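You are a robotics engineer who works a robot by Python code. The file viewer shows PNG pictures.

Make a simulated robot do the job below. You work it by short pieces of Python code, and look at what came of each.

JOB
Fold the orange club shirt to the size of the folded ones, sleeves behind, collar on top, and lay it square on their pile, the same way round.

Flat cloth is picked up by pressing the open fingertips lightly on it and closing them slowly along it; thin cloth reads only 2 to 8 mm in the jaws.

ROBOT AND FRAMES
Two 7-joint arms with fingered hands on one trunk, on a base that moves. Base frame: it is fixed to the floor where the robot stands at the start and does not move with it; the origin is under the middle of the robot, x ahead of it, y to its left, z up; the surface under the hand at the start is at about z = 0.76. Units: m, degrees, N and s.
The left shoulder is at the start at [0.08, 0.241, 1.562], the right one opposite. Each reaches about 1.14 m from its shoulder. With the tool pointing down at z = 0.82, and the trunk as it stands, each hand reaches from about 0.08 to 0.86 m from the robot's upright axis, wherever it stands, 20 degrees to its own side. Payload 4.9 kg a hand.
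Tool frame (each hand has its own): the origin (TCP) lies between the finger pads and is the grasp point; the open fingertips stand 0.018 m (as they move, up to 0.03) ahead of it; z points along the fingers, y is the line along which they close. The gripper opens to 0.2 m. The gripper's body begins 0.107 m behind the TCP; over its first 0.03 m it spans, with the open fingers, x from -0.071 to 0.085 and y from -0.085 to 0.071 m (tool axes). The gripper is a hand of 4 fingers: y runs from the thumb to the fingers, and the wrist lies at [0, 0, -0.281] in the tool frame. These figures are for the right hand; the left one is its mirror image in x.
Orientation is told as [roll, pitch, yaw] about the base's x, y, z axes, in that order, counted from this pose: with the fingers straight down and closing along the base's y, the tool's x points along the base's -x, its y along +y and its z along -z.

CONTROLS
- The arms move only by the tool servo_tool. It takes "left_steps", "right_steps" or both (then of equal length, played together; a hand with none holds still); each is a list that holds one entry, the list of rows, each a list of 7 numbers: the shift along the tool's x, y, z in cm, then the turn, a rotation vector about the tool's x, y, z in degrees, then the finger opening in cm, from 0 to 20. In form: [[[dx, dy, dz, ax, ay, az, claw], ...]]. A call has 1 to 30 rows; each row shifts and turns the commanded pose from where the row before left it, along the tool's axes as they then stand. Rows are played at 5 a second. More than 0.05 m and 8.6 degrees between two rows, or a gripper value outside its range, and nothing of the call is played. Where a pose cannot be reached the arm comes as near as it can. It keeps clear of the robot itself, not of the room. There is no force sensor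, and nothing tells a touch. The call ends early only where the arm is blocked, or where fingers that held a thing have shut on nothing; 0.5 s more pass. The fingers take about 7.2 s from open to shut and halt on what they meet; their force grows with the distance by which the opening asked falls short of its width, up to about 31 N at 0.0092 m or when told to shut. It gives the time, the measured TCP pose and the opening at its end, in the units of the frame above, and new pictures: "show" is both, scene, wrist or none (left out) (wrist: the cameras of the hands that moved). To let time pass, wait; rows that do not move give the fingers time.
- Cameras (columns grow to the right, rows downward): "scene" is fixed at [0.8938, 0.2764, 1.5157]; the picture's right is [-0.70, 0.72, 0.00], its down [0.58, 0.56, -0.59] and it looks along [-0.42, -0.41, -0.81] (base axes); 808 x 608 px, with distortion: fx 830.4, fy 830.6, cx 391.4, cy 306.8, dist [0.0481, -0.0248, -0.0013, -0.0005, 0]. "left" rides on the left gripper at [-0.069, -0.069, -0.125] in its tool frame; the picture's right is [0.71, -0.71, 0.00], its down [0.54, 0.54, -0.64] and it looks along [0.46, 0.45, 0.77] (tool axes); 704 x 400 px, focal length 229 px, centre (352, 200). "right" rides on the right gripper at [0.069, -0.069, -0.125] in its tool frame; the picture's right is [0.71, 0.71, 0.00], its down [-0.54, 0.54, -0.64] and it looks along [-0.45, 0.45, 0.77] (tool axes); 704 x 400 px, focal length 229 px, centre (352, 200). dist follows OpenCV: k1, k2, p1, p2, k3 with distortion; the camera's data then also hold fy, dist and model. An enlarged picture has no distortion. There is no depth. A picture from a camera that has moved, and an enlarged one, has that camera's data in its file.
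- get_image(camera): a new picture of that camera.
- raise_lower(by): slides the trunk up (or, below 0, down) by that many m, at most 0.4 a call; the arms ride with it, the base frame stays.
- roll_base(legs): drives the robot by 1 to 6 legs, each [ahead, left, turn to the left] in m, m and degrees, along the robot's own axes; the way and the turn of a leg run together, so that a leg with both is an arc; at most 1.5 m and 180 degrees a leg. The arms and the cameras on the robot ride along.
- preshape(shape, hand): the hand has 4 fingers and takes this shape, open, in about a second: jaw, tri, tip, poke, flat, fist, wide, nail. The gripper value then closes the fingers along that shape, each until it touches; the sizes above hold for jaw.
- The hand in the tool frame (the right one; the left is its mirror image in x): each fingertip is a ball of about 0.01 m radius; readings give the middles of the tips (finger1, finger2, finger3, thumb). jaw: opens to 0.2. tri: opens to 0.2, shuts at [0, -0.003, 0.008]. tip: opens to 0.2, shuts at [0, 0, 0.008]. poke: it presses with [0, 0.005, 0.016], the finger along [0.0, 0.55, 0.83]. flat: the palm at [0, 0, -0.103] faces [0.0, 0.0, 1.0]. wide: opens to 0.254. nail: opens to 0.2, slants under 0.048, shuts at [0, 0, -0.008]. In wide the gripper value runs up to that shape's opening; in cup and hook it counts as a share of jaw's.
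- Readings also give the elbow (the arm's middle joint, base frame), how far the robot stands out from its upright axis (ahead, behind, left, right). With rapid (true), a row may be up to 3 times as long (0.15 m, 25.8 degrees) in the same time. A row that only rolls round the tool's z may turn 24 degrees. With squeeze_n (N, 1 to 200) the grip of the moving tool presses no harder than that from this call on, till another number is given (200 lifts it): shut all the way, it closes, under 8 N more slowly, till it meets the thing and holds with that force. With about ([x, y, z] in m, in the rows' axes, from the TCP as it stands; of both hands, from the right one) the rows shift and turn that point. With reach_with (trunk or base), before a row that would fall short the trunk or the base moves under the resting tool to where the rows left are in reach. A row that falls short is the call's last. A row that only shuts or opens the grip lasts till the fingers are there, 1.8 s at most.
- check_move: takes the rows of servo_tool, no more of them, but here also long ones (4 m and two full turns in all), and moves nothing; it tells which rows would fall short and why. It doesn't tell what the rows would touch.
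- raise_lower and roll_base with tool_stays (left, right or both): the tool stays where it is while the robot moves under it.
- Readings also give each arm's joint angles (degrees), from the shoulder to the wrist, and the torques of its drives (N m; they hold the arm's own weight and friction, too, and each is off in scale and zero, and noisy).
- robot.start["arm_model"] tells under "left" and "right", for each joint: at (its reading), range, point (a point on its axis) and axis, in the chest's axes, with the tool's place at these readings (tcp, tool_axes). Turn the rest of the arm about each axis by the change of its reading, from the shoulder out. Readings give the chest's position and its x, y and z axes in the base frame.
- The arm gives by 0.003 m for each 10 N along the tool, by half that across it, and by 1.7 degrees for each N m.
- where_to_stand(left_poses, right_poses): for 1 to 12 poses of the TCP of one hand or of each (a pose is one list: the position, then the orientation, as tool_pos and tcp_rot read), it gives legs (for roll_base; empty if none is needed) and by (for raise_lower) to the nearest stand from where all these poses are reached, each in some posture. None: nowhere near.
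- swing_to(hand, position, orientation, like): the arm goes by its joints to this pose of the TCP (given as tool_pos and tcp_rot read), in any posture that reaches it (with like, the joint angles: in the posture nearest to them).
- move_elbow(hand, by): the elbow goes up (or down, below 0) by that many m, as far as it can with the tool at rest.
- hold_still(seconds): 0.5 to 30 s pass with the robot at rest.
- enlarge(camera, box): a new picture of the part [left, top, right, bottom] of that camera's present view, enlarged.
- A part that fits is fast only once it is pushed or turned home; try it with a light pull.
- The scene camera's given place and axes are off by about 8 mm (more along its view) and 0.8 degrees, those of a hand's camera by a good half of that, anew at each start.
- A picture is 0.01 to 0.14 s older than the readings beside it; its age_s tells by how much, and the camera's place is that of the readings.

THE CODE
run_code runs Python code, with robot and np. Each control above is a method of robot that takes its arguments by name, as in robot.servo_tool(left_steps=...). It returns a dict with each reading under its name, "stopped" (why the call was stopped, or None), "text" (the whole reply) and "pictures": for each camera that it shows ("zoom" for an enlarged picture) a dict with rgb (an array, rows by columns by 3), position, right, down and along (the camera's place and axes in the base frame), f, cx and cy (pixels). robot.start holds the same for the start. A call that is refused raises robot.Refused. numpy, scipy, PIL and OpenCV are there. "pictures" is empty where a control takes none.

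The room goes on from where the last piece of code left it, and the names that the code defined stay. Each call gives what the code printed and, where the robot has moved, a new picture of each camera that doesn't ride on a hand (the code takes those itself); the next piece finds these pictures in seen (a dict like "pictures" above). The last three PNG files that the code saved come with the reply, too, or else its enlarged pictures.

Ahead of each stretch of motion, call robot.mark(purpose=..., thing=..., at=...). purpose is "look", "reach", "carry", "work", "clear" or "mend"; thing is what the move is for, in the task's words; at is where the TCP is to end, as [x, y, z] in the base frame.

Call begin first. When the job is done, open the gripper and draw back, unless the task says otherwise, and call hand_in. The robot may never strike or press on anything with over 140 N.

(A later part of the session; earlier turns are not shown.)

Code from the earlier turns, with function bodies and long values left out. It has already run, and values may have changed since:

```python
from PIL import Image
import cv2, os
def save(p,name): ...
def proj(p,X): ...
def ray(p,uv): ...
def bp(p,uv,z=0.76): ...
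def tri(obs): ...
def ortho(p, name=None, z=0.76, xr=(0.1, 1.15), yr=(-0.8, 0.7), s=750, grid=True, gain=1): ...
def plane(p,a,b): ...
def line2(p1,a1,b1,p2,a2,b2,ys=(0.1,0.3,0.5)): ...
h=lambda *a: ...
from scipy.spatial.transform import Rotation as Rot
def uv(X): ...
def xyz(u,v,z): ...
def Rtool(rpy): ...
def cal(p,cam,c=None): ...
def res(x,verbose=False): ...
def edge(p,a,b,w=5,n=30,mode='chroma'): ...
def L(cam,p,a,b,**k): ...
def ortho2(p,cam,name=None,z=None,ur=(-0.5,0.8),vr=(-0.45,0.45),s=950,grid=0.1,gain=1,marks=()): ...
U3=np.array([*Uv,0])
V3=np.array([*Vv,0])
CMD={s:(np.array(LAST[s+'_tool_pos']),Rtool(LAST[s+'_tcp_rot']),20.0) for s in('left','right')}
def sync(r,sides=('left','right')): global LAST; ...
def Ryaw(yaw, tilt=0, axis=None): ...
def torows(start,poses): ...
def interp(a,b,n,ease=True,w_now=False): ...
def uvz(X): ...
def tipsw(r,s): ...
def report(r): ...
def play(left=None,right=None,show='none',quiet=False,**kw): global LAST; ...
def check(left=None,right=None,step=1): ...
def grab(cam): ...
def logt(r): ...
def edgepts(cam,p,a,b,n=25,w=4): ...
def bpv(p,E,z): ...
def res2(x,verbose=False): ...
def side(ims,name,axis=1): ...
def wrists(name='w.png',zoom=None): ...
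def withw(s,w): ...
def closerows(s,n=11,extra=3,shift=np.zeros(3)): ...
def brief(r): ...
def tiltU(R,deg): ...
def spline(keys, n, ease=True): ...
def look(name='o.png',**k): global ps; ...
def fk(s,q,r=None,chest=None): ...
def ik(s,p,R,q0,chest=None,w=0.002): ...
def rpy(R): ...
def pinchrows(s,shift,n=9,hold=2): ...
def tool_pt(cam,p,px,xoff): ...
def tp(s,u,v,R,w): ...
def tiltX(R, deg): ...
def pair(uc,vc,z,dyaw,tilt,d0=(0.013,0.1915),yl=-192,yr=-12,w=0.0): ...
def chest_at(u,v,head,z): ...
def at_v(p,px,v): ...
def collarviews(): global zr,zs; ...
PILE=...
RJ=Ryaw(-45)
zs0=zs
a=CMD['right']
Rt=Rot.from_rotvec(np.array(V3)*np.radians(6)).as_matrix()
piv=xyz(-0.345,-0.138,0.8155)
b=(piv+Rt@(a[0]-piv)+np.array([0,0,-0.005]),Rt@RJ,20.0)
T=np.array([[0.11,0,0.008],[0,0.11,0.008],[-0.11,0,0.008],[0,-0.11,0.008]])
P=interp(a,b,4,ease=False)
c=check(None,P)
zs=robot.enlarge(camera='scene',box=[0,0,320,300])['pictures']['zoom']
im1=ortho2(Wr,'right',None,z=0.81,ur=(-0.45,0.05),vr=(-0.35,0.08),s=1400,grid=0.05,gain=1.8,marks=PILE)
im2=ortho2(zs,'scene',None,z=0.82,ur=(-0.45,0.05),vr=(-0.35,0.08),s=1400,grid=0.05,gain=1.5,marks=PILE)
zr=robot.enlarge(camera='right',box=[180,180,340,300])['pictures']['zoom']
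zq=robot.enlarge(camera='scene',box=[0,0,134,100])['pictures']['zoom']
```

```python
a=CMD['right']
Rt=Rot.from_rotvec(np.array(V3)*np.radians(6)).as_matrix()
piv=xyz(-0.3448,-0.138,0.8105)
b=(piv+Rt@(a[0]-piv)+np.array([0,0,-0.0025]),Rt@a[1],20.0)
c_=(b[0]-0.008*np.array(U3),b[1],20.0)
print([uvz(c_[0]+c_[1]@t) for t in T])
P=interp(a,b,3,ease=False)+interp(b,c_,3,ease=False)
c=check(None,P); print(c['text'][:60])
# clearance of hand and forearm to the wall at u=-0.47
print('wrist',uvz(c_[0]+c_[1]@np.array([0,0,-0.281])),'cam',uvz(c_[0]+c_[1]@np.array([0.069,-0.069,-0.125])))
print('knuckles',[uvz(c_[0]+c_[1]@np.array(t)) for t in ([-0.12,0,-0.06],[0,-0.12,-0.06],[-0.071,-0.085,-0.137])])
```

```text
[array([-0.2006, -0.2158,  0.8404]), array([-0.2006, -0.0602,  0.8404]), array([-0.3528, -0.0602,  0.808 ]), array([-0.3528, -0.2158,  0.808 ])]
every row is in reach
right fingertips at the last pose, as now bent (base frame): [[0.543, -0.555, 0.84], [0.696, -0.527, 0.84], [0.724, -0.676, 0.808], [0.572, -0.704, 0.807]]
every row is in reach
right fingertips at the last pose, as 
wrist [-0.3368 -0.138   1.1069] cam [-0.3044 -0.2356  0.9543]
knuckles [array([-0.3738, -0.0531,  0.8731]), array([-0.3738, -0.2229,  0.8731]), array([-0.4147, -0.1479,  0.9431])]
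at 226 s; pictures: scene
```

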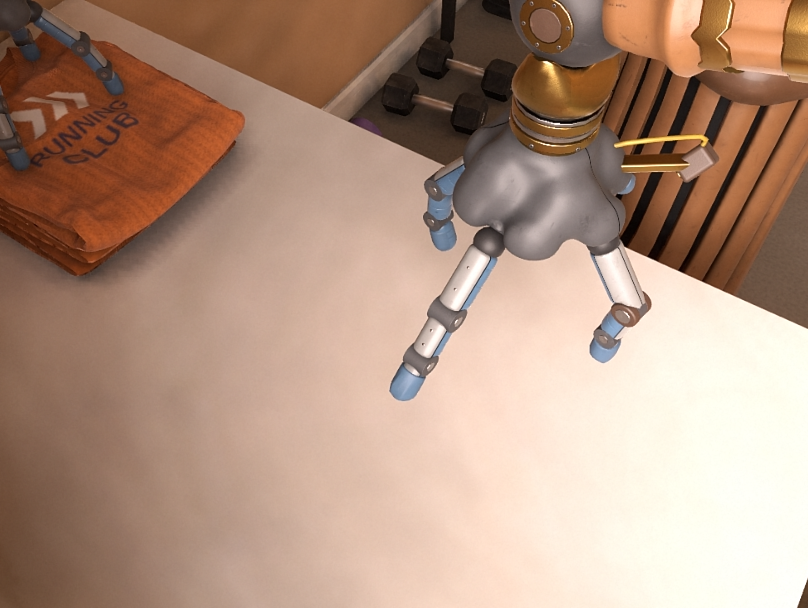

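```python
r=play(None,P)
print([uvz(t) for t in tipsw(r,'right')])
wrists(); 
zs=robot.enlarge(camera='scene',box=[0,0,320,300])['pictures']['zoom']; 
side([np.clip(zs0['rgb']*1.6,0,255).astype(np.uint8),np.clip(zs['rgb']*1.6,0,255).astype(np.uint8)],'z2.png')
im1=ortho2(Wr,'right',None,z=0.81,ur=(-0.45,0.05),vr=(-0.35,0.08),s=1400,grid=0.05,gain=1.8,marks=PILE)
im2=ortho2(zs,'scene',None,z=0.82,ur=(-0.45,0.05),vr=(-0.35,0.08),s=1400,grid=0.05,gain=1.5,marks=PILE)
side([im1,im2],'o.png')
```

```text
t 228.1 stopped None chest z 1.5082
  left uvz [ 0.4192 -0.1213  0.9544] err mm [-0.0186  0.0983 -0.6   ] rot err 0.0 open 0.1478 elbow [ 0.8078 -0.1252  1.384 ]
     q [96.2, 77.6, -134.8, 138.9, 46.5, -73.1, -5.8] tau [0.94, 20.58, 8.87, 7.34, -0.18, 0.01, -0.03]
     tips [[-0.1456, 0.0001, -0.0134], [0.0005, 0.0855, 0.0073], [0.1457, 0.0004, -0.0124], [0.0002, -0.0844, 0.0079]]
  right uvz [-0.2775 -0.1373  0.834 ] err mm [0.8361 0.6843 1.9786] rot err 0.7 open 0.1994 elbow [-0.2429 -0.511   1.276 ]
     q [27.9, 59.1, -94.9, 54.0, 78.4, -70.6, -56.9] tau [4.59, 31.09, 8.57, 2.0, -0.71, 0.32, 0.18]
     tips [[0.1093, 0.0003, 0.0082], [0.0007, 0.1094, 0.0086], [-0.1075, 0.0009, 0.0086], [-0.0003, -0.1091, 0.0077]]
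[array([-0.1997, -0.2142,  0.8412]), array([-0.1997, -0.0602,  0.8409]), array([-0.35  , -0.0609,  0.8107]), array([-0.3516, -0.2145,  0.8112])]
at 228 s; pictures: scene, w.png, z2.png, o.png
```

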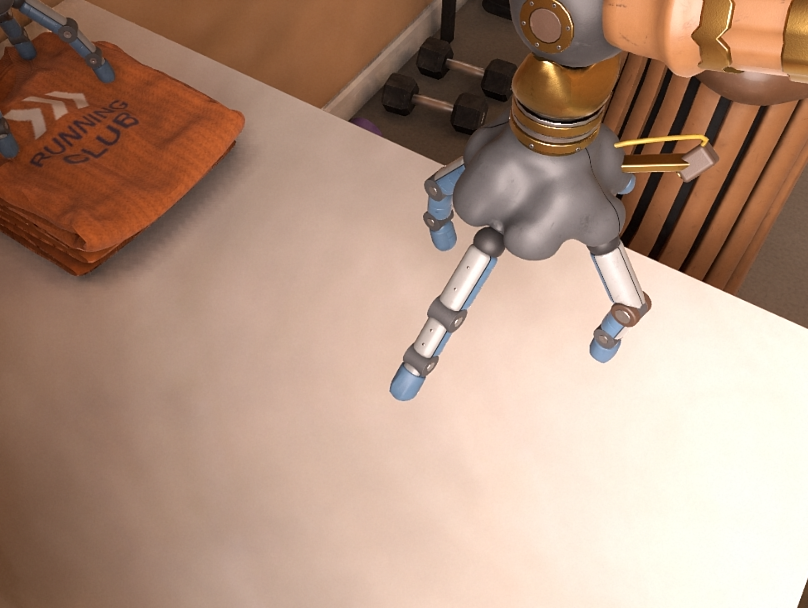

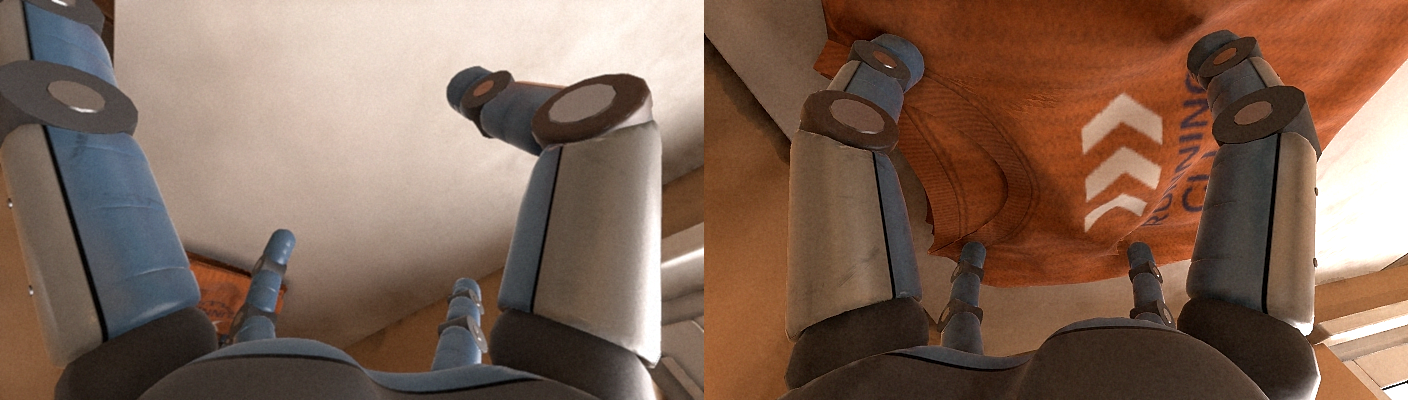

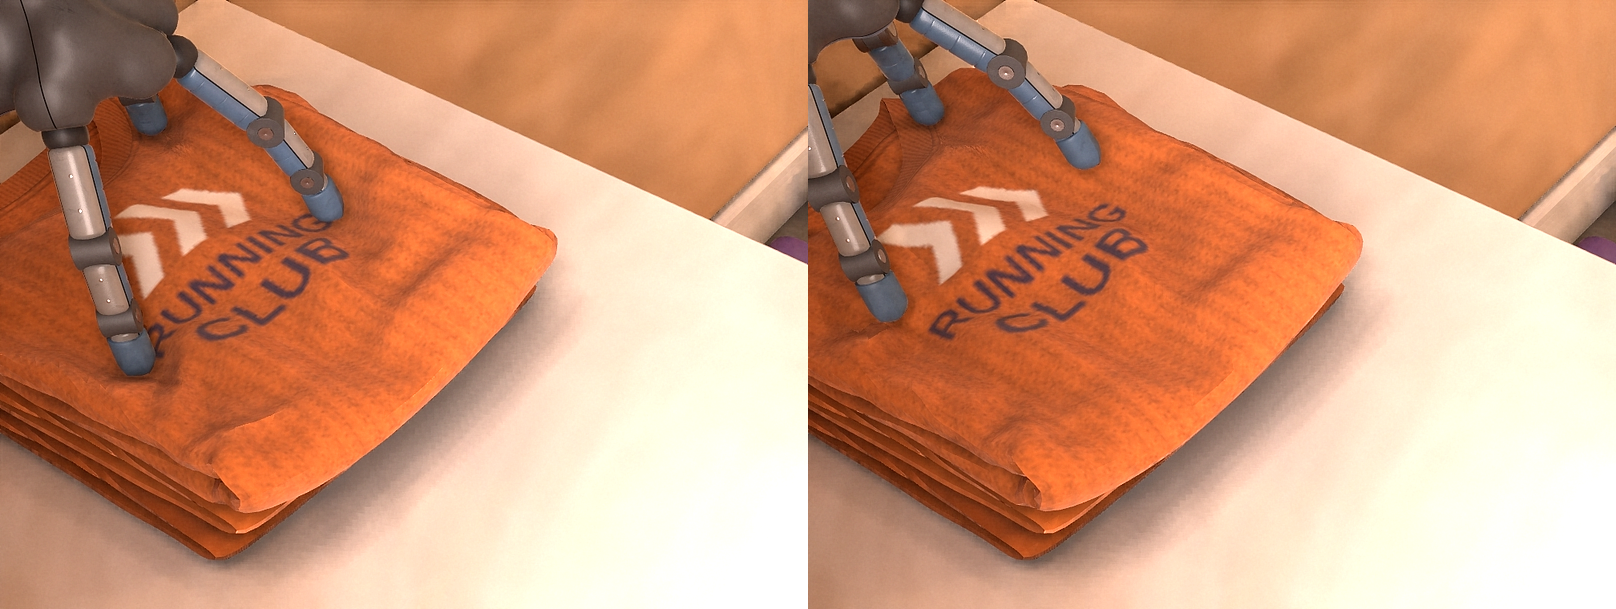

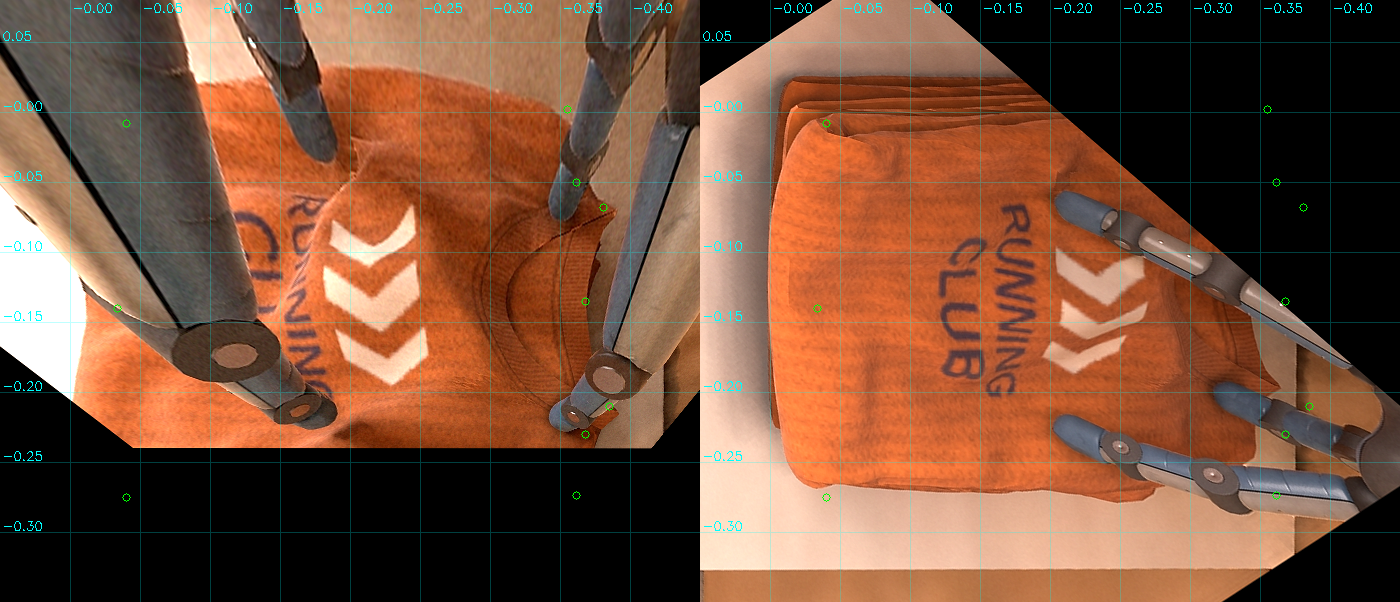

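```python
zr=robot.enlarge(camera='right',box=[300,80,520,280])['pictures']['zoom']; 
zq=robot.enlarge(camera='scene',box=[0,60,160,180])['pictures']['zoom']
Image.fromarray(np.clip(zr['rgb']*1.7,0,255).astype(np.uint8)).resize((1408,800)).save('z.png')
Image.fromarray(np.clip(zq['rgb']*1.6,0,255).astype(np.uint8)).save('z2.png')
print(zr['rgb'].shape,zq['rgb'].shape)
```

```text
(400, 704, 3) (609, 808, 3)
at 228 s; pictures: z.png, z2.png
```

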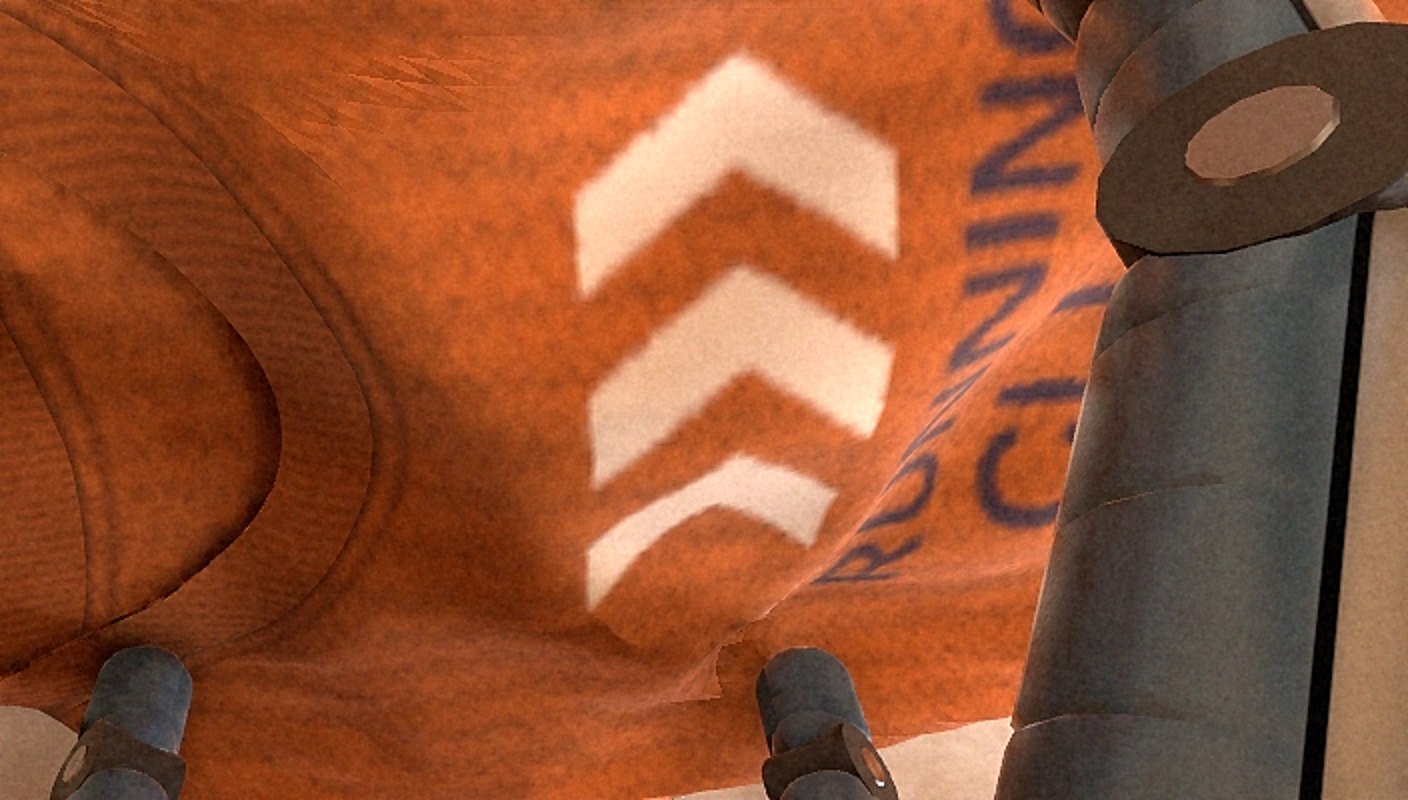

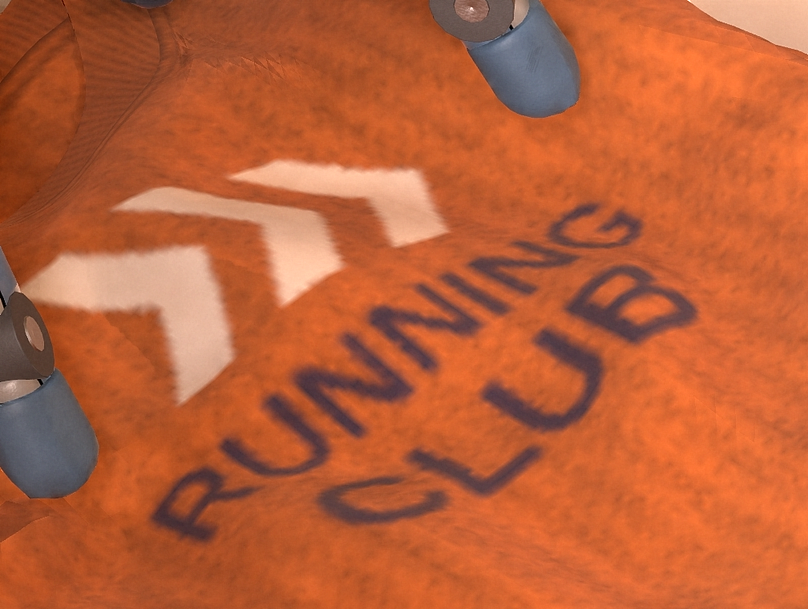

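```python
pairs={'c1 apex':((742,52),(418,170)),'c1 in':((740,168),(367,197)),'c1 R1':((897,148),(447,232)),'c1 R2':((897,260),(395,247)),'c1 L1':((575,197),(275,160)),'c1 L2':((582,298),(229,178)),
'c2 apex':((742,265),(320,212)),'c2 in':((750,370),(262,224)),'c2 R1':((894,347),(342,267)),'c2 R2':((872,438),(283,305)),'c2 L2':((596,490),(112,208)),
'c3 apex':((740,453),(204,246)),'c3 in':((720,505),(160,308)),'c3 R1':((838,492),(234,358)),'c3 R2':((810,546),(179,404)),'c3 L1':((586,553),(65,254))}
for k,(a_,b_) in pairs.items():
    X,e=tri([(cal(zr,'right'),h(*a_)),(cal(zq,'scene'),b_)]); print(k,uvz(X),np.round(np.array(e)*1000,1))
```

```text
c1 apex [-0.2283 -0.1943  0.8089] [0.1 0.1]
c1 in [-0.2271 -0.177   0.8133] [0.1 0.1]
c1 R1 [-0.1994 -0.1781  0.8146] [0.5 0.5]
c1 R2 [-0.1981 -0.1615  0.8225] [0.2 0.2]
c1 L1 [-0.2562 -0.1743  0.8133] [0. 0.]
c1 L2 [-0.2551 -0.1591  0.819 ] [0.9 0.9]
c2 apex [-0.2263 -0.1623  0.8195] [0.6 0.6]
c2 in [-0.2253 -0.1459  0.8282] [0.7 0.7]
c2 R1 [-0.1974 -0.1462  0.828 ] [0.2 0.2]
c2 R2 [-0.1972 -0.1273  0.8304] [0.3 0.3]
c2 L2 [-0.2543 -0.127   0.8334] [0.9 0.9]
c3 apex [-0.2262 -0.1302  0.8326] [0.6 0.6]
c3 in [-0.2248 -0.1124  0.8273] [0.6 0.6]
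c3 R1 [-0.1977 -0.1103  0.8267] [0.4 0.4]
c3 R2 [-0.1989 -0.0932  0.825 ] [0.5 0.5]
c3 L1 [-0.254  -0.1101  0.832 ] [1.7 1.7]
at 228 s; pictures: none, as the robot has not moved
```

```python
robot.mark(purpose='clear',thing='orange club shirt on the pile',at=list(map(float,xyz(-0.02,-0.25,1.04))))
a=CMD['right']
k1=(a[0]+np.array([0,0,0.012]),a[1],20.0)
k2=(a[0]+np.array([0,0,0.045]),a[1],20.0)
k3=(xyz(-0.21,-0.17,0.99),RJ,20.0)
P=interp(a,k1,2,ease=False)+interp(k1,k2,2,ease=False)+interp(k2,k3,5)
c=check(None,P); print(c['text'][:60])
if 'every row' in c['text']: r=play(None,P)
wrists(); 
zs=robot.enlarge(camera='scene',box=[0,0,320,300])['pictures']['zoom']; 
Image.fromarray(np.clip(zs['rgb']*1.6,0,255).astype(np.uint8)).save('z2.png')
im1=ortho2(Wr,'right',None,z=0.82,ur=(-0.45,0.05),vr=(-0.35,0.08),s=1400,grid=0.05,gain=1.6,marks=PILE)
im2=ortho2(zs,'scene',None,z=0.82,ur=(-0.45,0.05),vr=(-0.35,0.08),s=1400,grid=0.05,gain=1.5,marks=PILE)
side([im1,im2],'o.png')
```

```text
every row is in reach
right fingertips at the last pose, as now bent (base frame): [[0.499, -0.493, 0.981], [0.651, -0.465, 0.981], [0.68, -0.617, 0.981], [0.528, -0.645, 0.981]]
every row is in reach
right fingertips at the last pose, as 
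t 230.5 stopped None chest z 1.5076
  left uvz [ 0.4191 -0.1211  0.9544] err mm [-0.154   0.2762 -0.6   ] rot err 0.0 open 0.1478 elbow [ 0.8088 -0.125   1.384 ]
     q [96.2, 77.7, -134.7, 139.0, 46.6, -73.1, -5.8] tau [0.42, 19.97, 9.07, 7.75, -0.26, -0.08, 0.04]
     tips [[-0.1456, 0.0001, -0.0134], [0.0005, 0.0855, 0.0073], [0.1457, 0.0004, -0.0124], [0.0002, -0.0844, 0.0079]]
  right uvz [-0.2096 -0.1701  0.9898] err mm [ 0.4319 -0.0668 -0.2   ] rot err 0.4 open 0.1999 elbow [-0.3059 -0.5707  1.347 ]
     q [38.7, 70.0, -100.6, 94.5, 68.5, -81.4, -25.3] tau [1.92, 28.4, 14.34, 4.22, -0.14, 0.05, 0.15]
     tips [[0.1093, 0.0003, 0.0082], [0.0007, 0.1094, 0.0086], [-0.1101, 0.0001, 0.0085], [-0.0003, -0.1101, 0.0084]]
at 231 s; pictures: scene, w.png, z2.png, o.png
```

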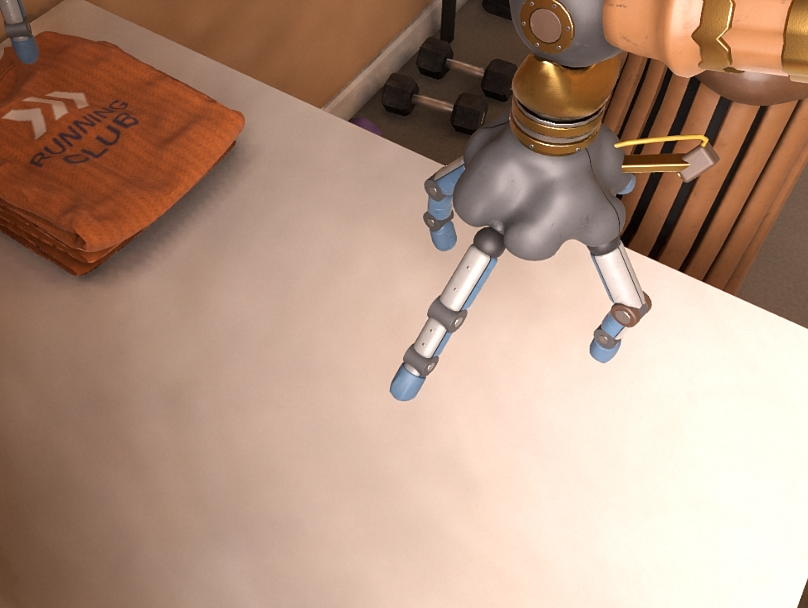

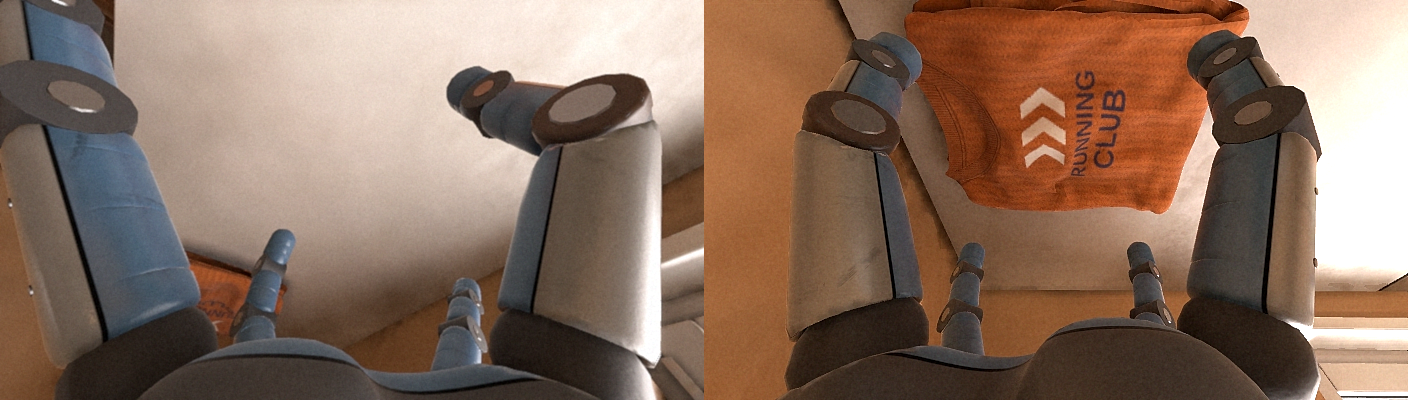

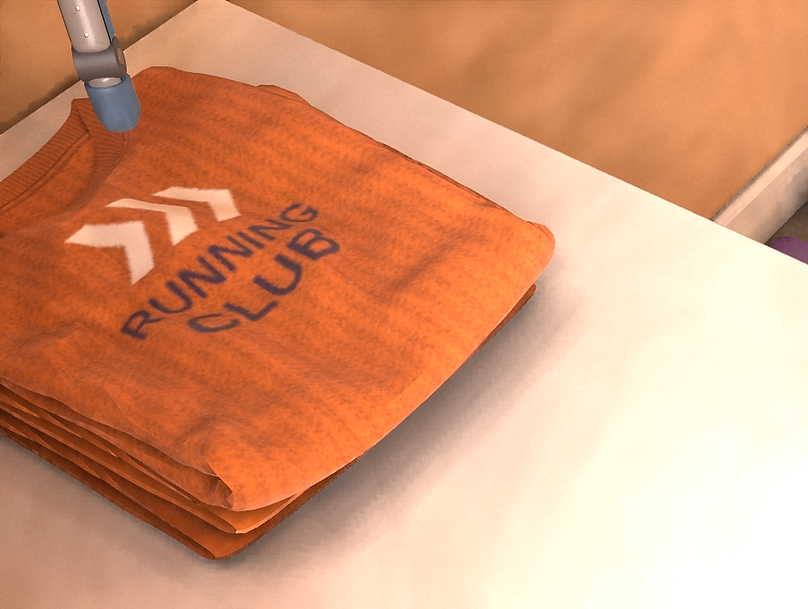

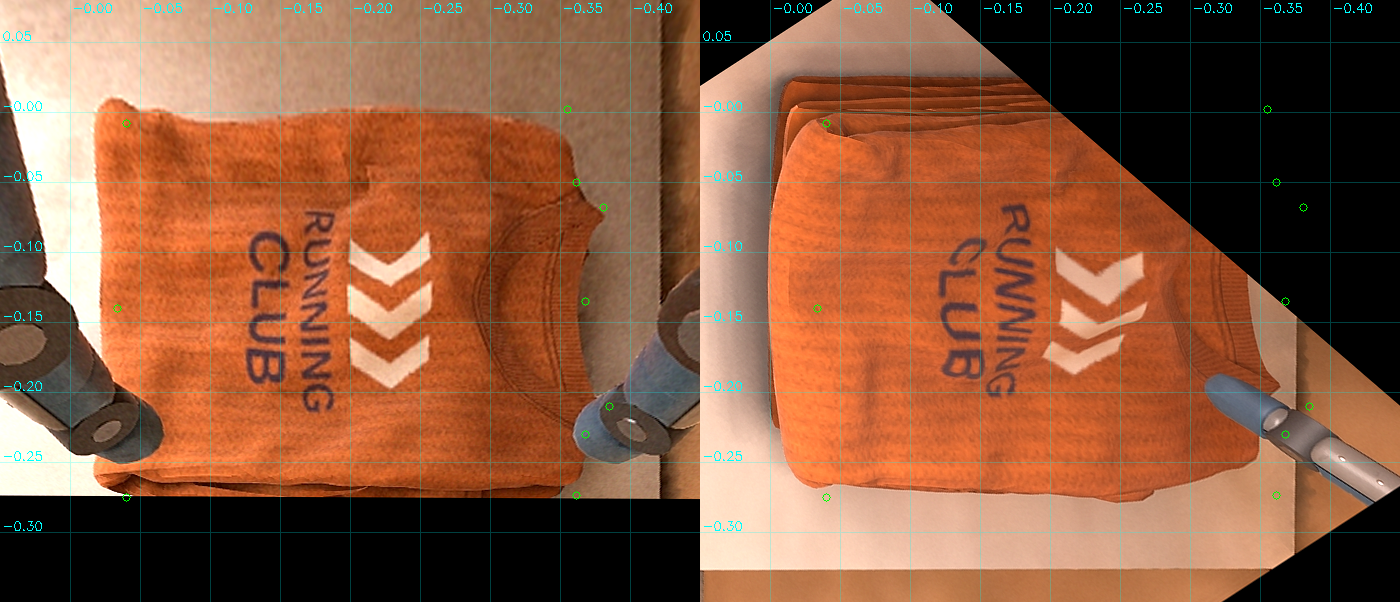

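```python
robot.mark(purpose='clear',thing='orange club shirt on the pile',at=list(map(float,xyz(-0.09,-0.34,1.04))))
a=CMD['right']
k3=(xyz(-0.09,-0.34,1.04),RJ,20.0)
P=interp(a,k3,7)
c=check(None,P); print(c['text'][:60])
if 'every row' in c['text']: r=play(None,P)
wrists(); 
zr=robot.enlarge(camera='right',box=[170,110,450,270])['pictures']['zoom']; Image.fromarray(np.clip(zr['rgb']*1.6,0,255).astype(np.uint8)).resize((1408,800)).save('z.png')
zs=robot.enlarge(camera='scene',box=[0,0,320,300])['pictures']['zoom']; 
Image.fromarray(np.clip(zs['rgb']*1.6,0,255).astype(np.uint8)).save('z2.png')
```

```text
every row is in reach
right fingertips at the last pose, as now bent (base frame): [[0.31, -0.407, 1.031], [0.462, -0.379, 1.031], [0.491, -0.531, 1.03], [0.338, -0.56, 1.031]]
every row is in reach
right fingertips at the last pose, as 
t 232.4 stopped None chest z 1.5084
  left uvz [ 0.4189 -0.1214  0.9545] err mm [-0.2948 -0.0557 -0.5   ] rot err 0.0 open 0.1478 elbow [ 0.8076 -0.1242  1.384 ]
     q [96.1, 77.6, -134.7, 138.8, 46.6, -73.0, -5.9] tau [0.13, 20.04, 8.87, 7.12, -0.18, -0.09, -0.01]
     tips [[-0.1456, 0.0001, -0.0134], [0.0005, 0.0855, 0.0073], [0.1457, 0.0004, -0.0124], [0.0002, -0.0844, 0.0079]]
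  right uvz [-0.0901 -0.3402  1.0397] err mm [-0.0946 -0.2434 -0.3   ] rot err 0.4 open 0.1999 elbow [-0.3239 -0.6851  1.346 ]
     q [54.4, 70.4, -108.8, 130.4, 62.6, -89.0, -5.0] tau [1.89, 21.25, 12.13, 5.48, -0.16, 0.03, 0.21]
     tips [[0.1093, 0.0003, 0.0082], [0.0007, 0.1094, 0.0086], [-0.1101, 0.0001, 0.0085], [-0.0003, -0.1101, 0.0084]]
at 232 s; pictures: scene, w.png, z.png, z2.png
```

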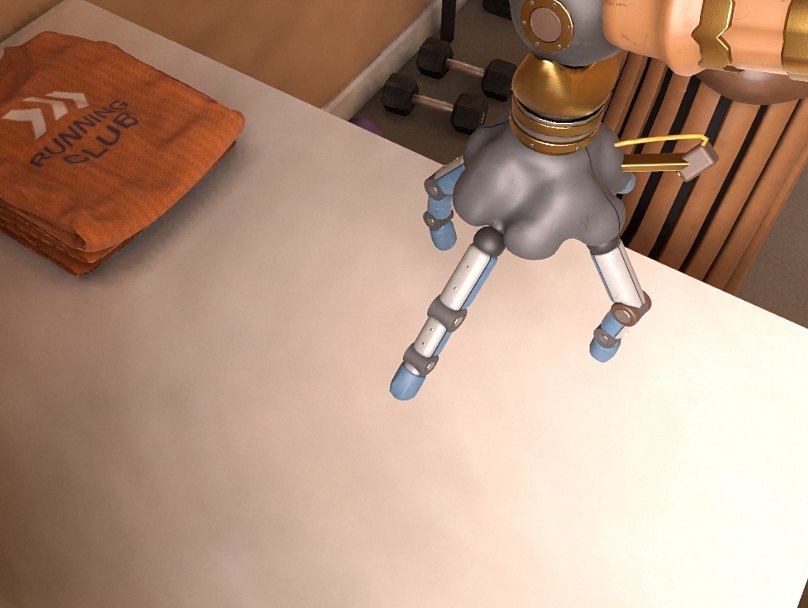

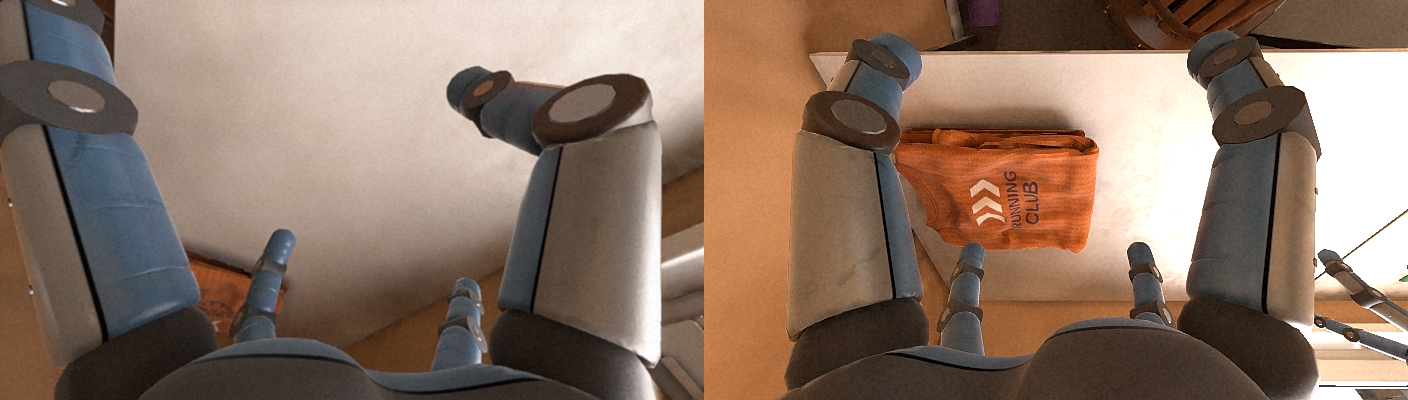

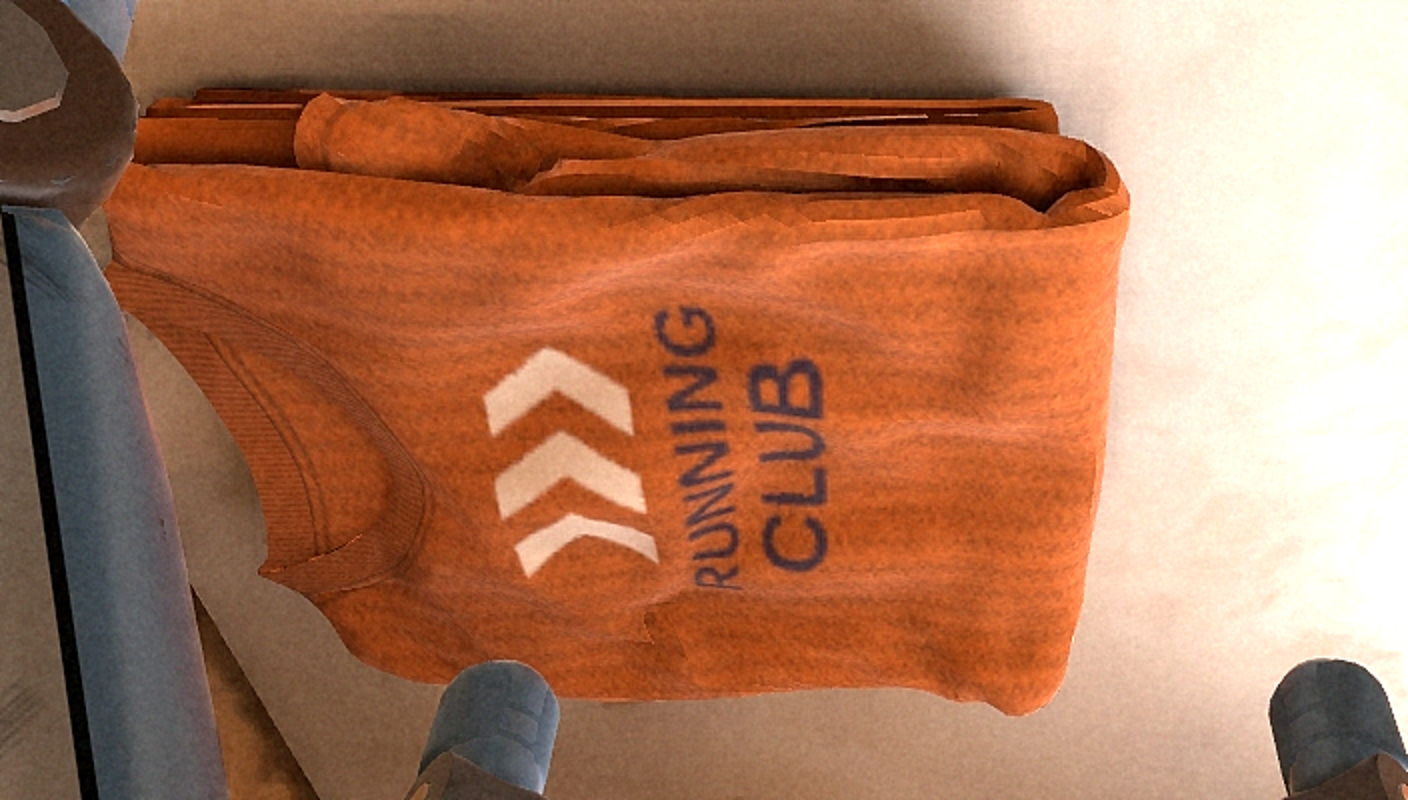

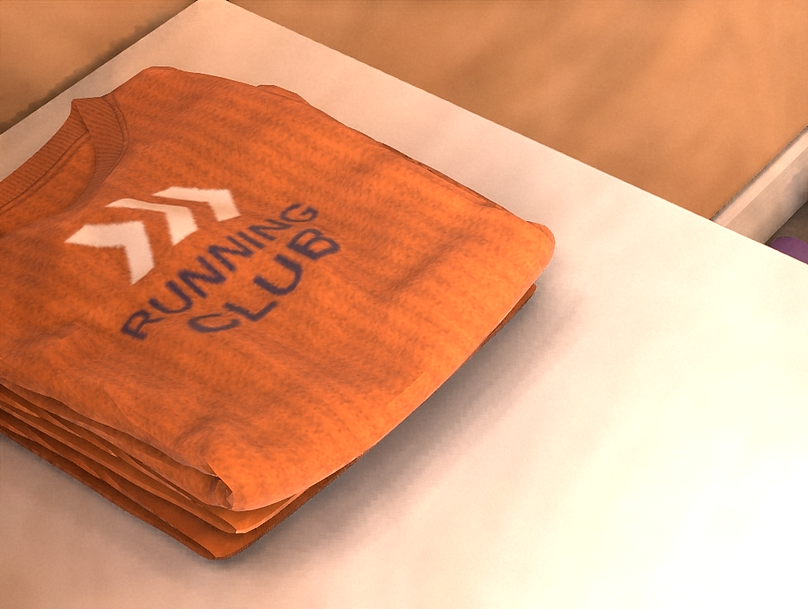

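```python
c=cal(zr,'right')
for k,px,z in [('hem corner',(325,95),0.805),('pile near edge',(600,100),0.765),('pile near fold corner',(1055,103),0.765),('fold near',(1128,200),0.82),('fold mid',(1102,470),0.82),('fold far',(1050,705),0.825),('collar tip far',(258,572),0.81),('near edge low',(900,128),0.80)]:
    print(k,uvz(bp(c,h(*px),z)))
z1=robot.enlarge(camera='scene',box=[0,0,320,300])['pictures']['zoom']
print('change',np.abs(cv2.GaussianBlur(z1['rgb'].astype(np.float32),(0,0),2)-cv2.GaussianBlur(zs['rgb'].astype(np.float32),(0,0),2)).max())
```

```text
hem corner [-0.2828 -0.2884  0.805 ]
pile near edge [-0.2052 -0.2691  0.765 ]
pile near fold corner [-0.0402 -0.2673  0.765 ]
fold near [-0.0203 -0.2575  0.82  ]
fold mid [-0.0169 -0.1382  0.82  ]
fold far [-0.0277  0.0069  0.825 ]
collar tip far [-0.3849 -0.0701  0.81  ]
near edge low [-0.096  -0.2739  0.8   ]
change 1.908783
at 232 s; pictures: 383_zoom.png
```

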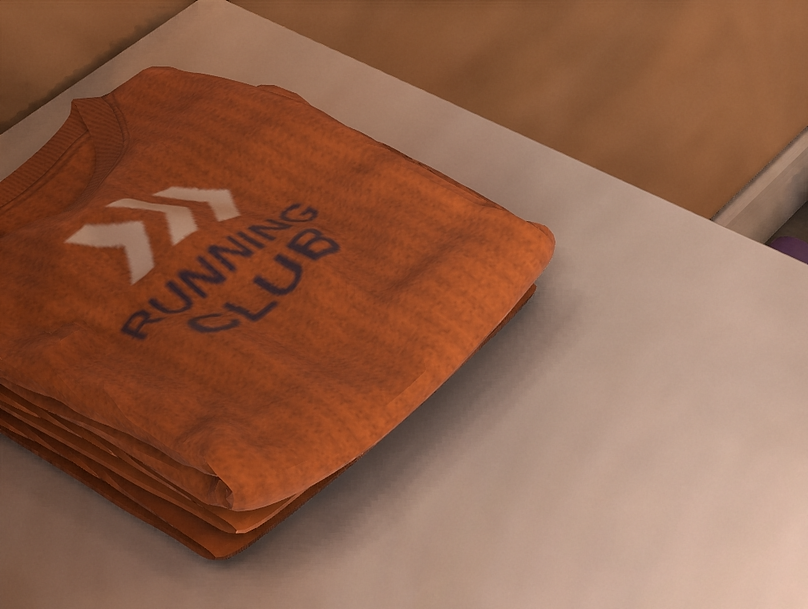

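Request:
hand_in()

```text
Handed in.
```

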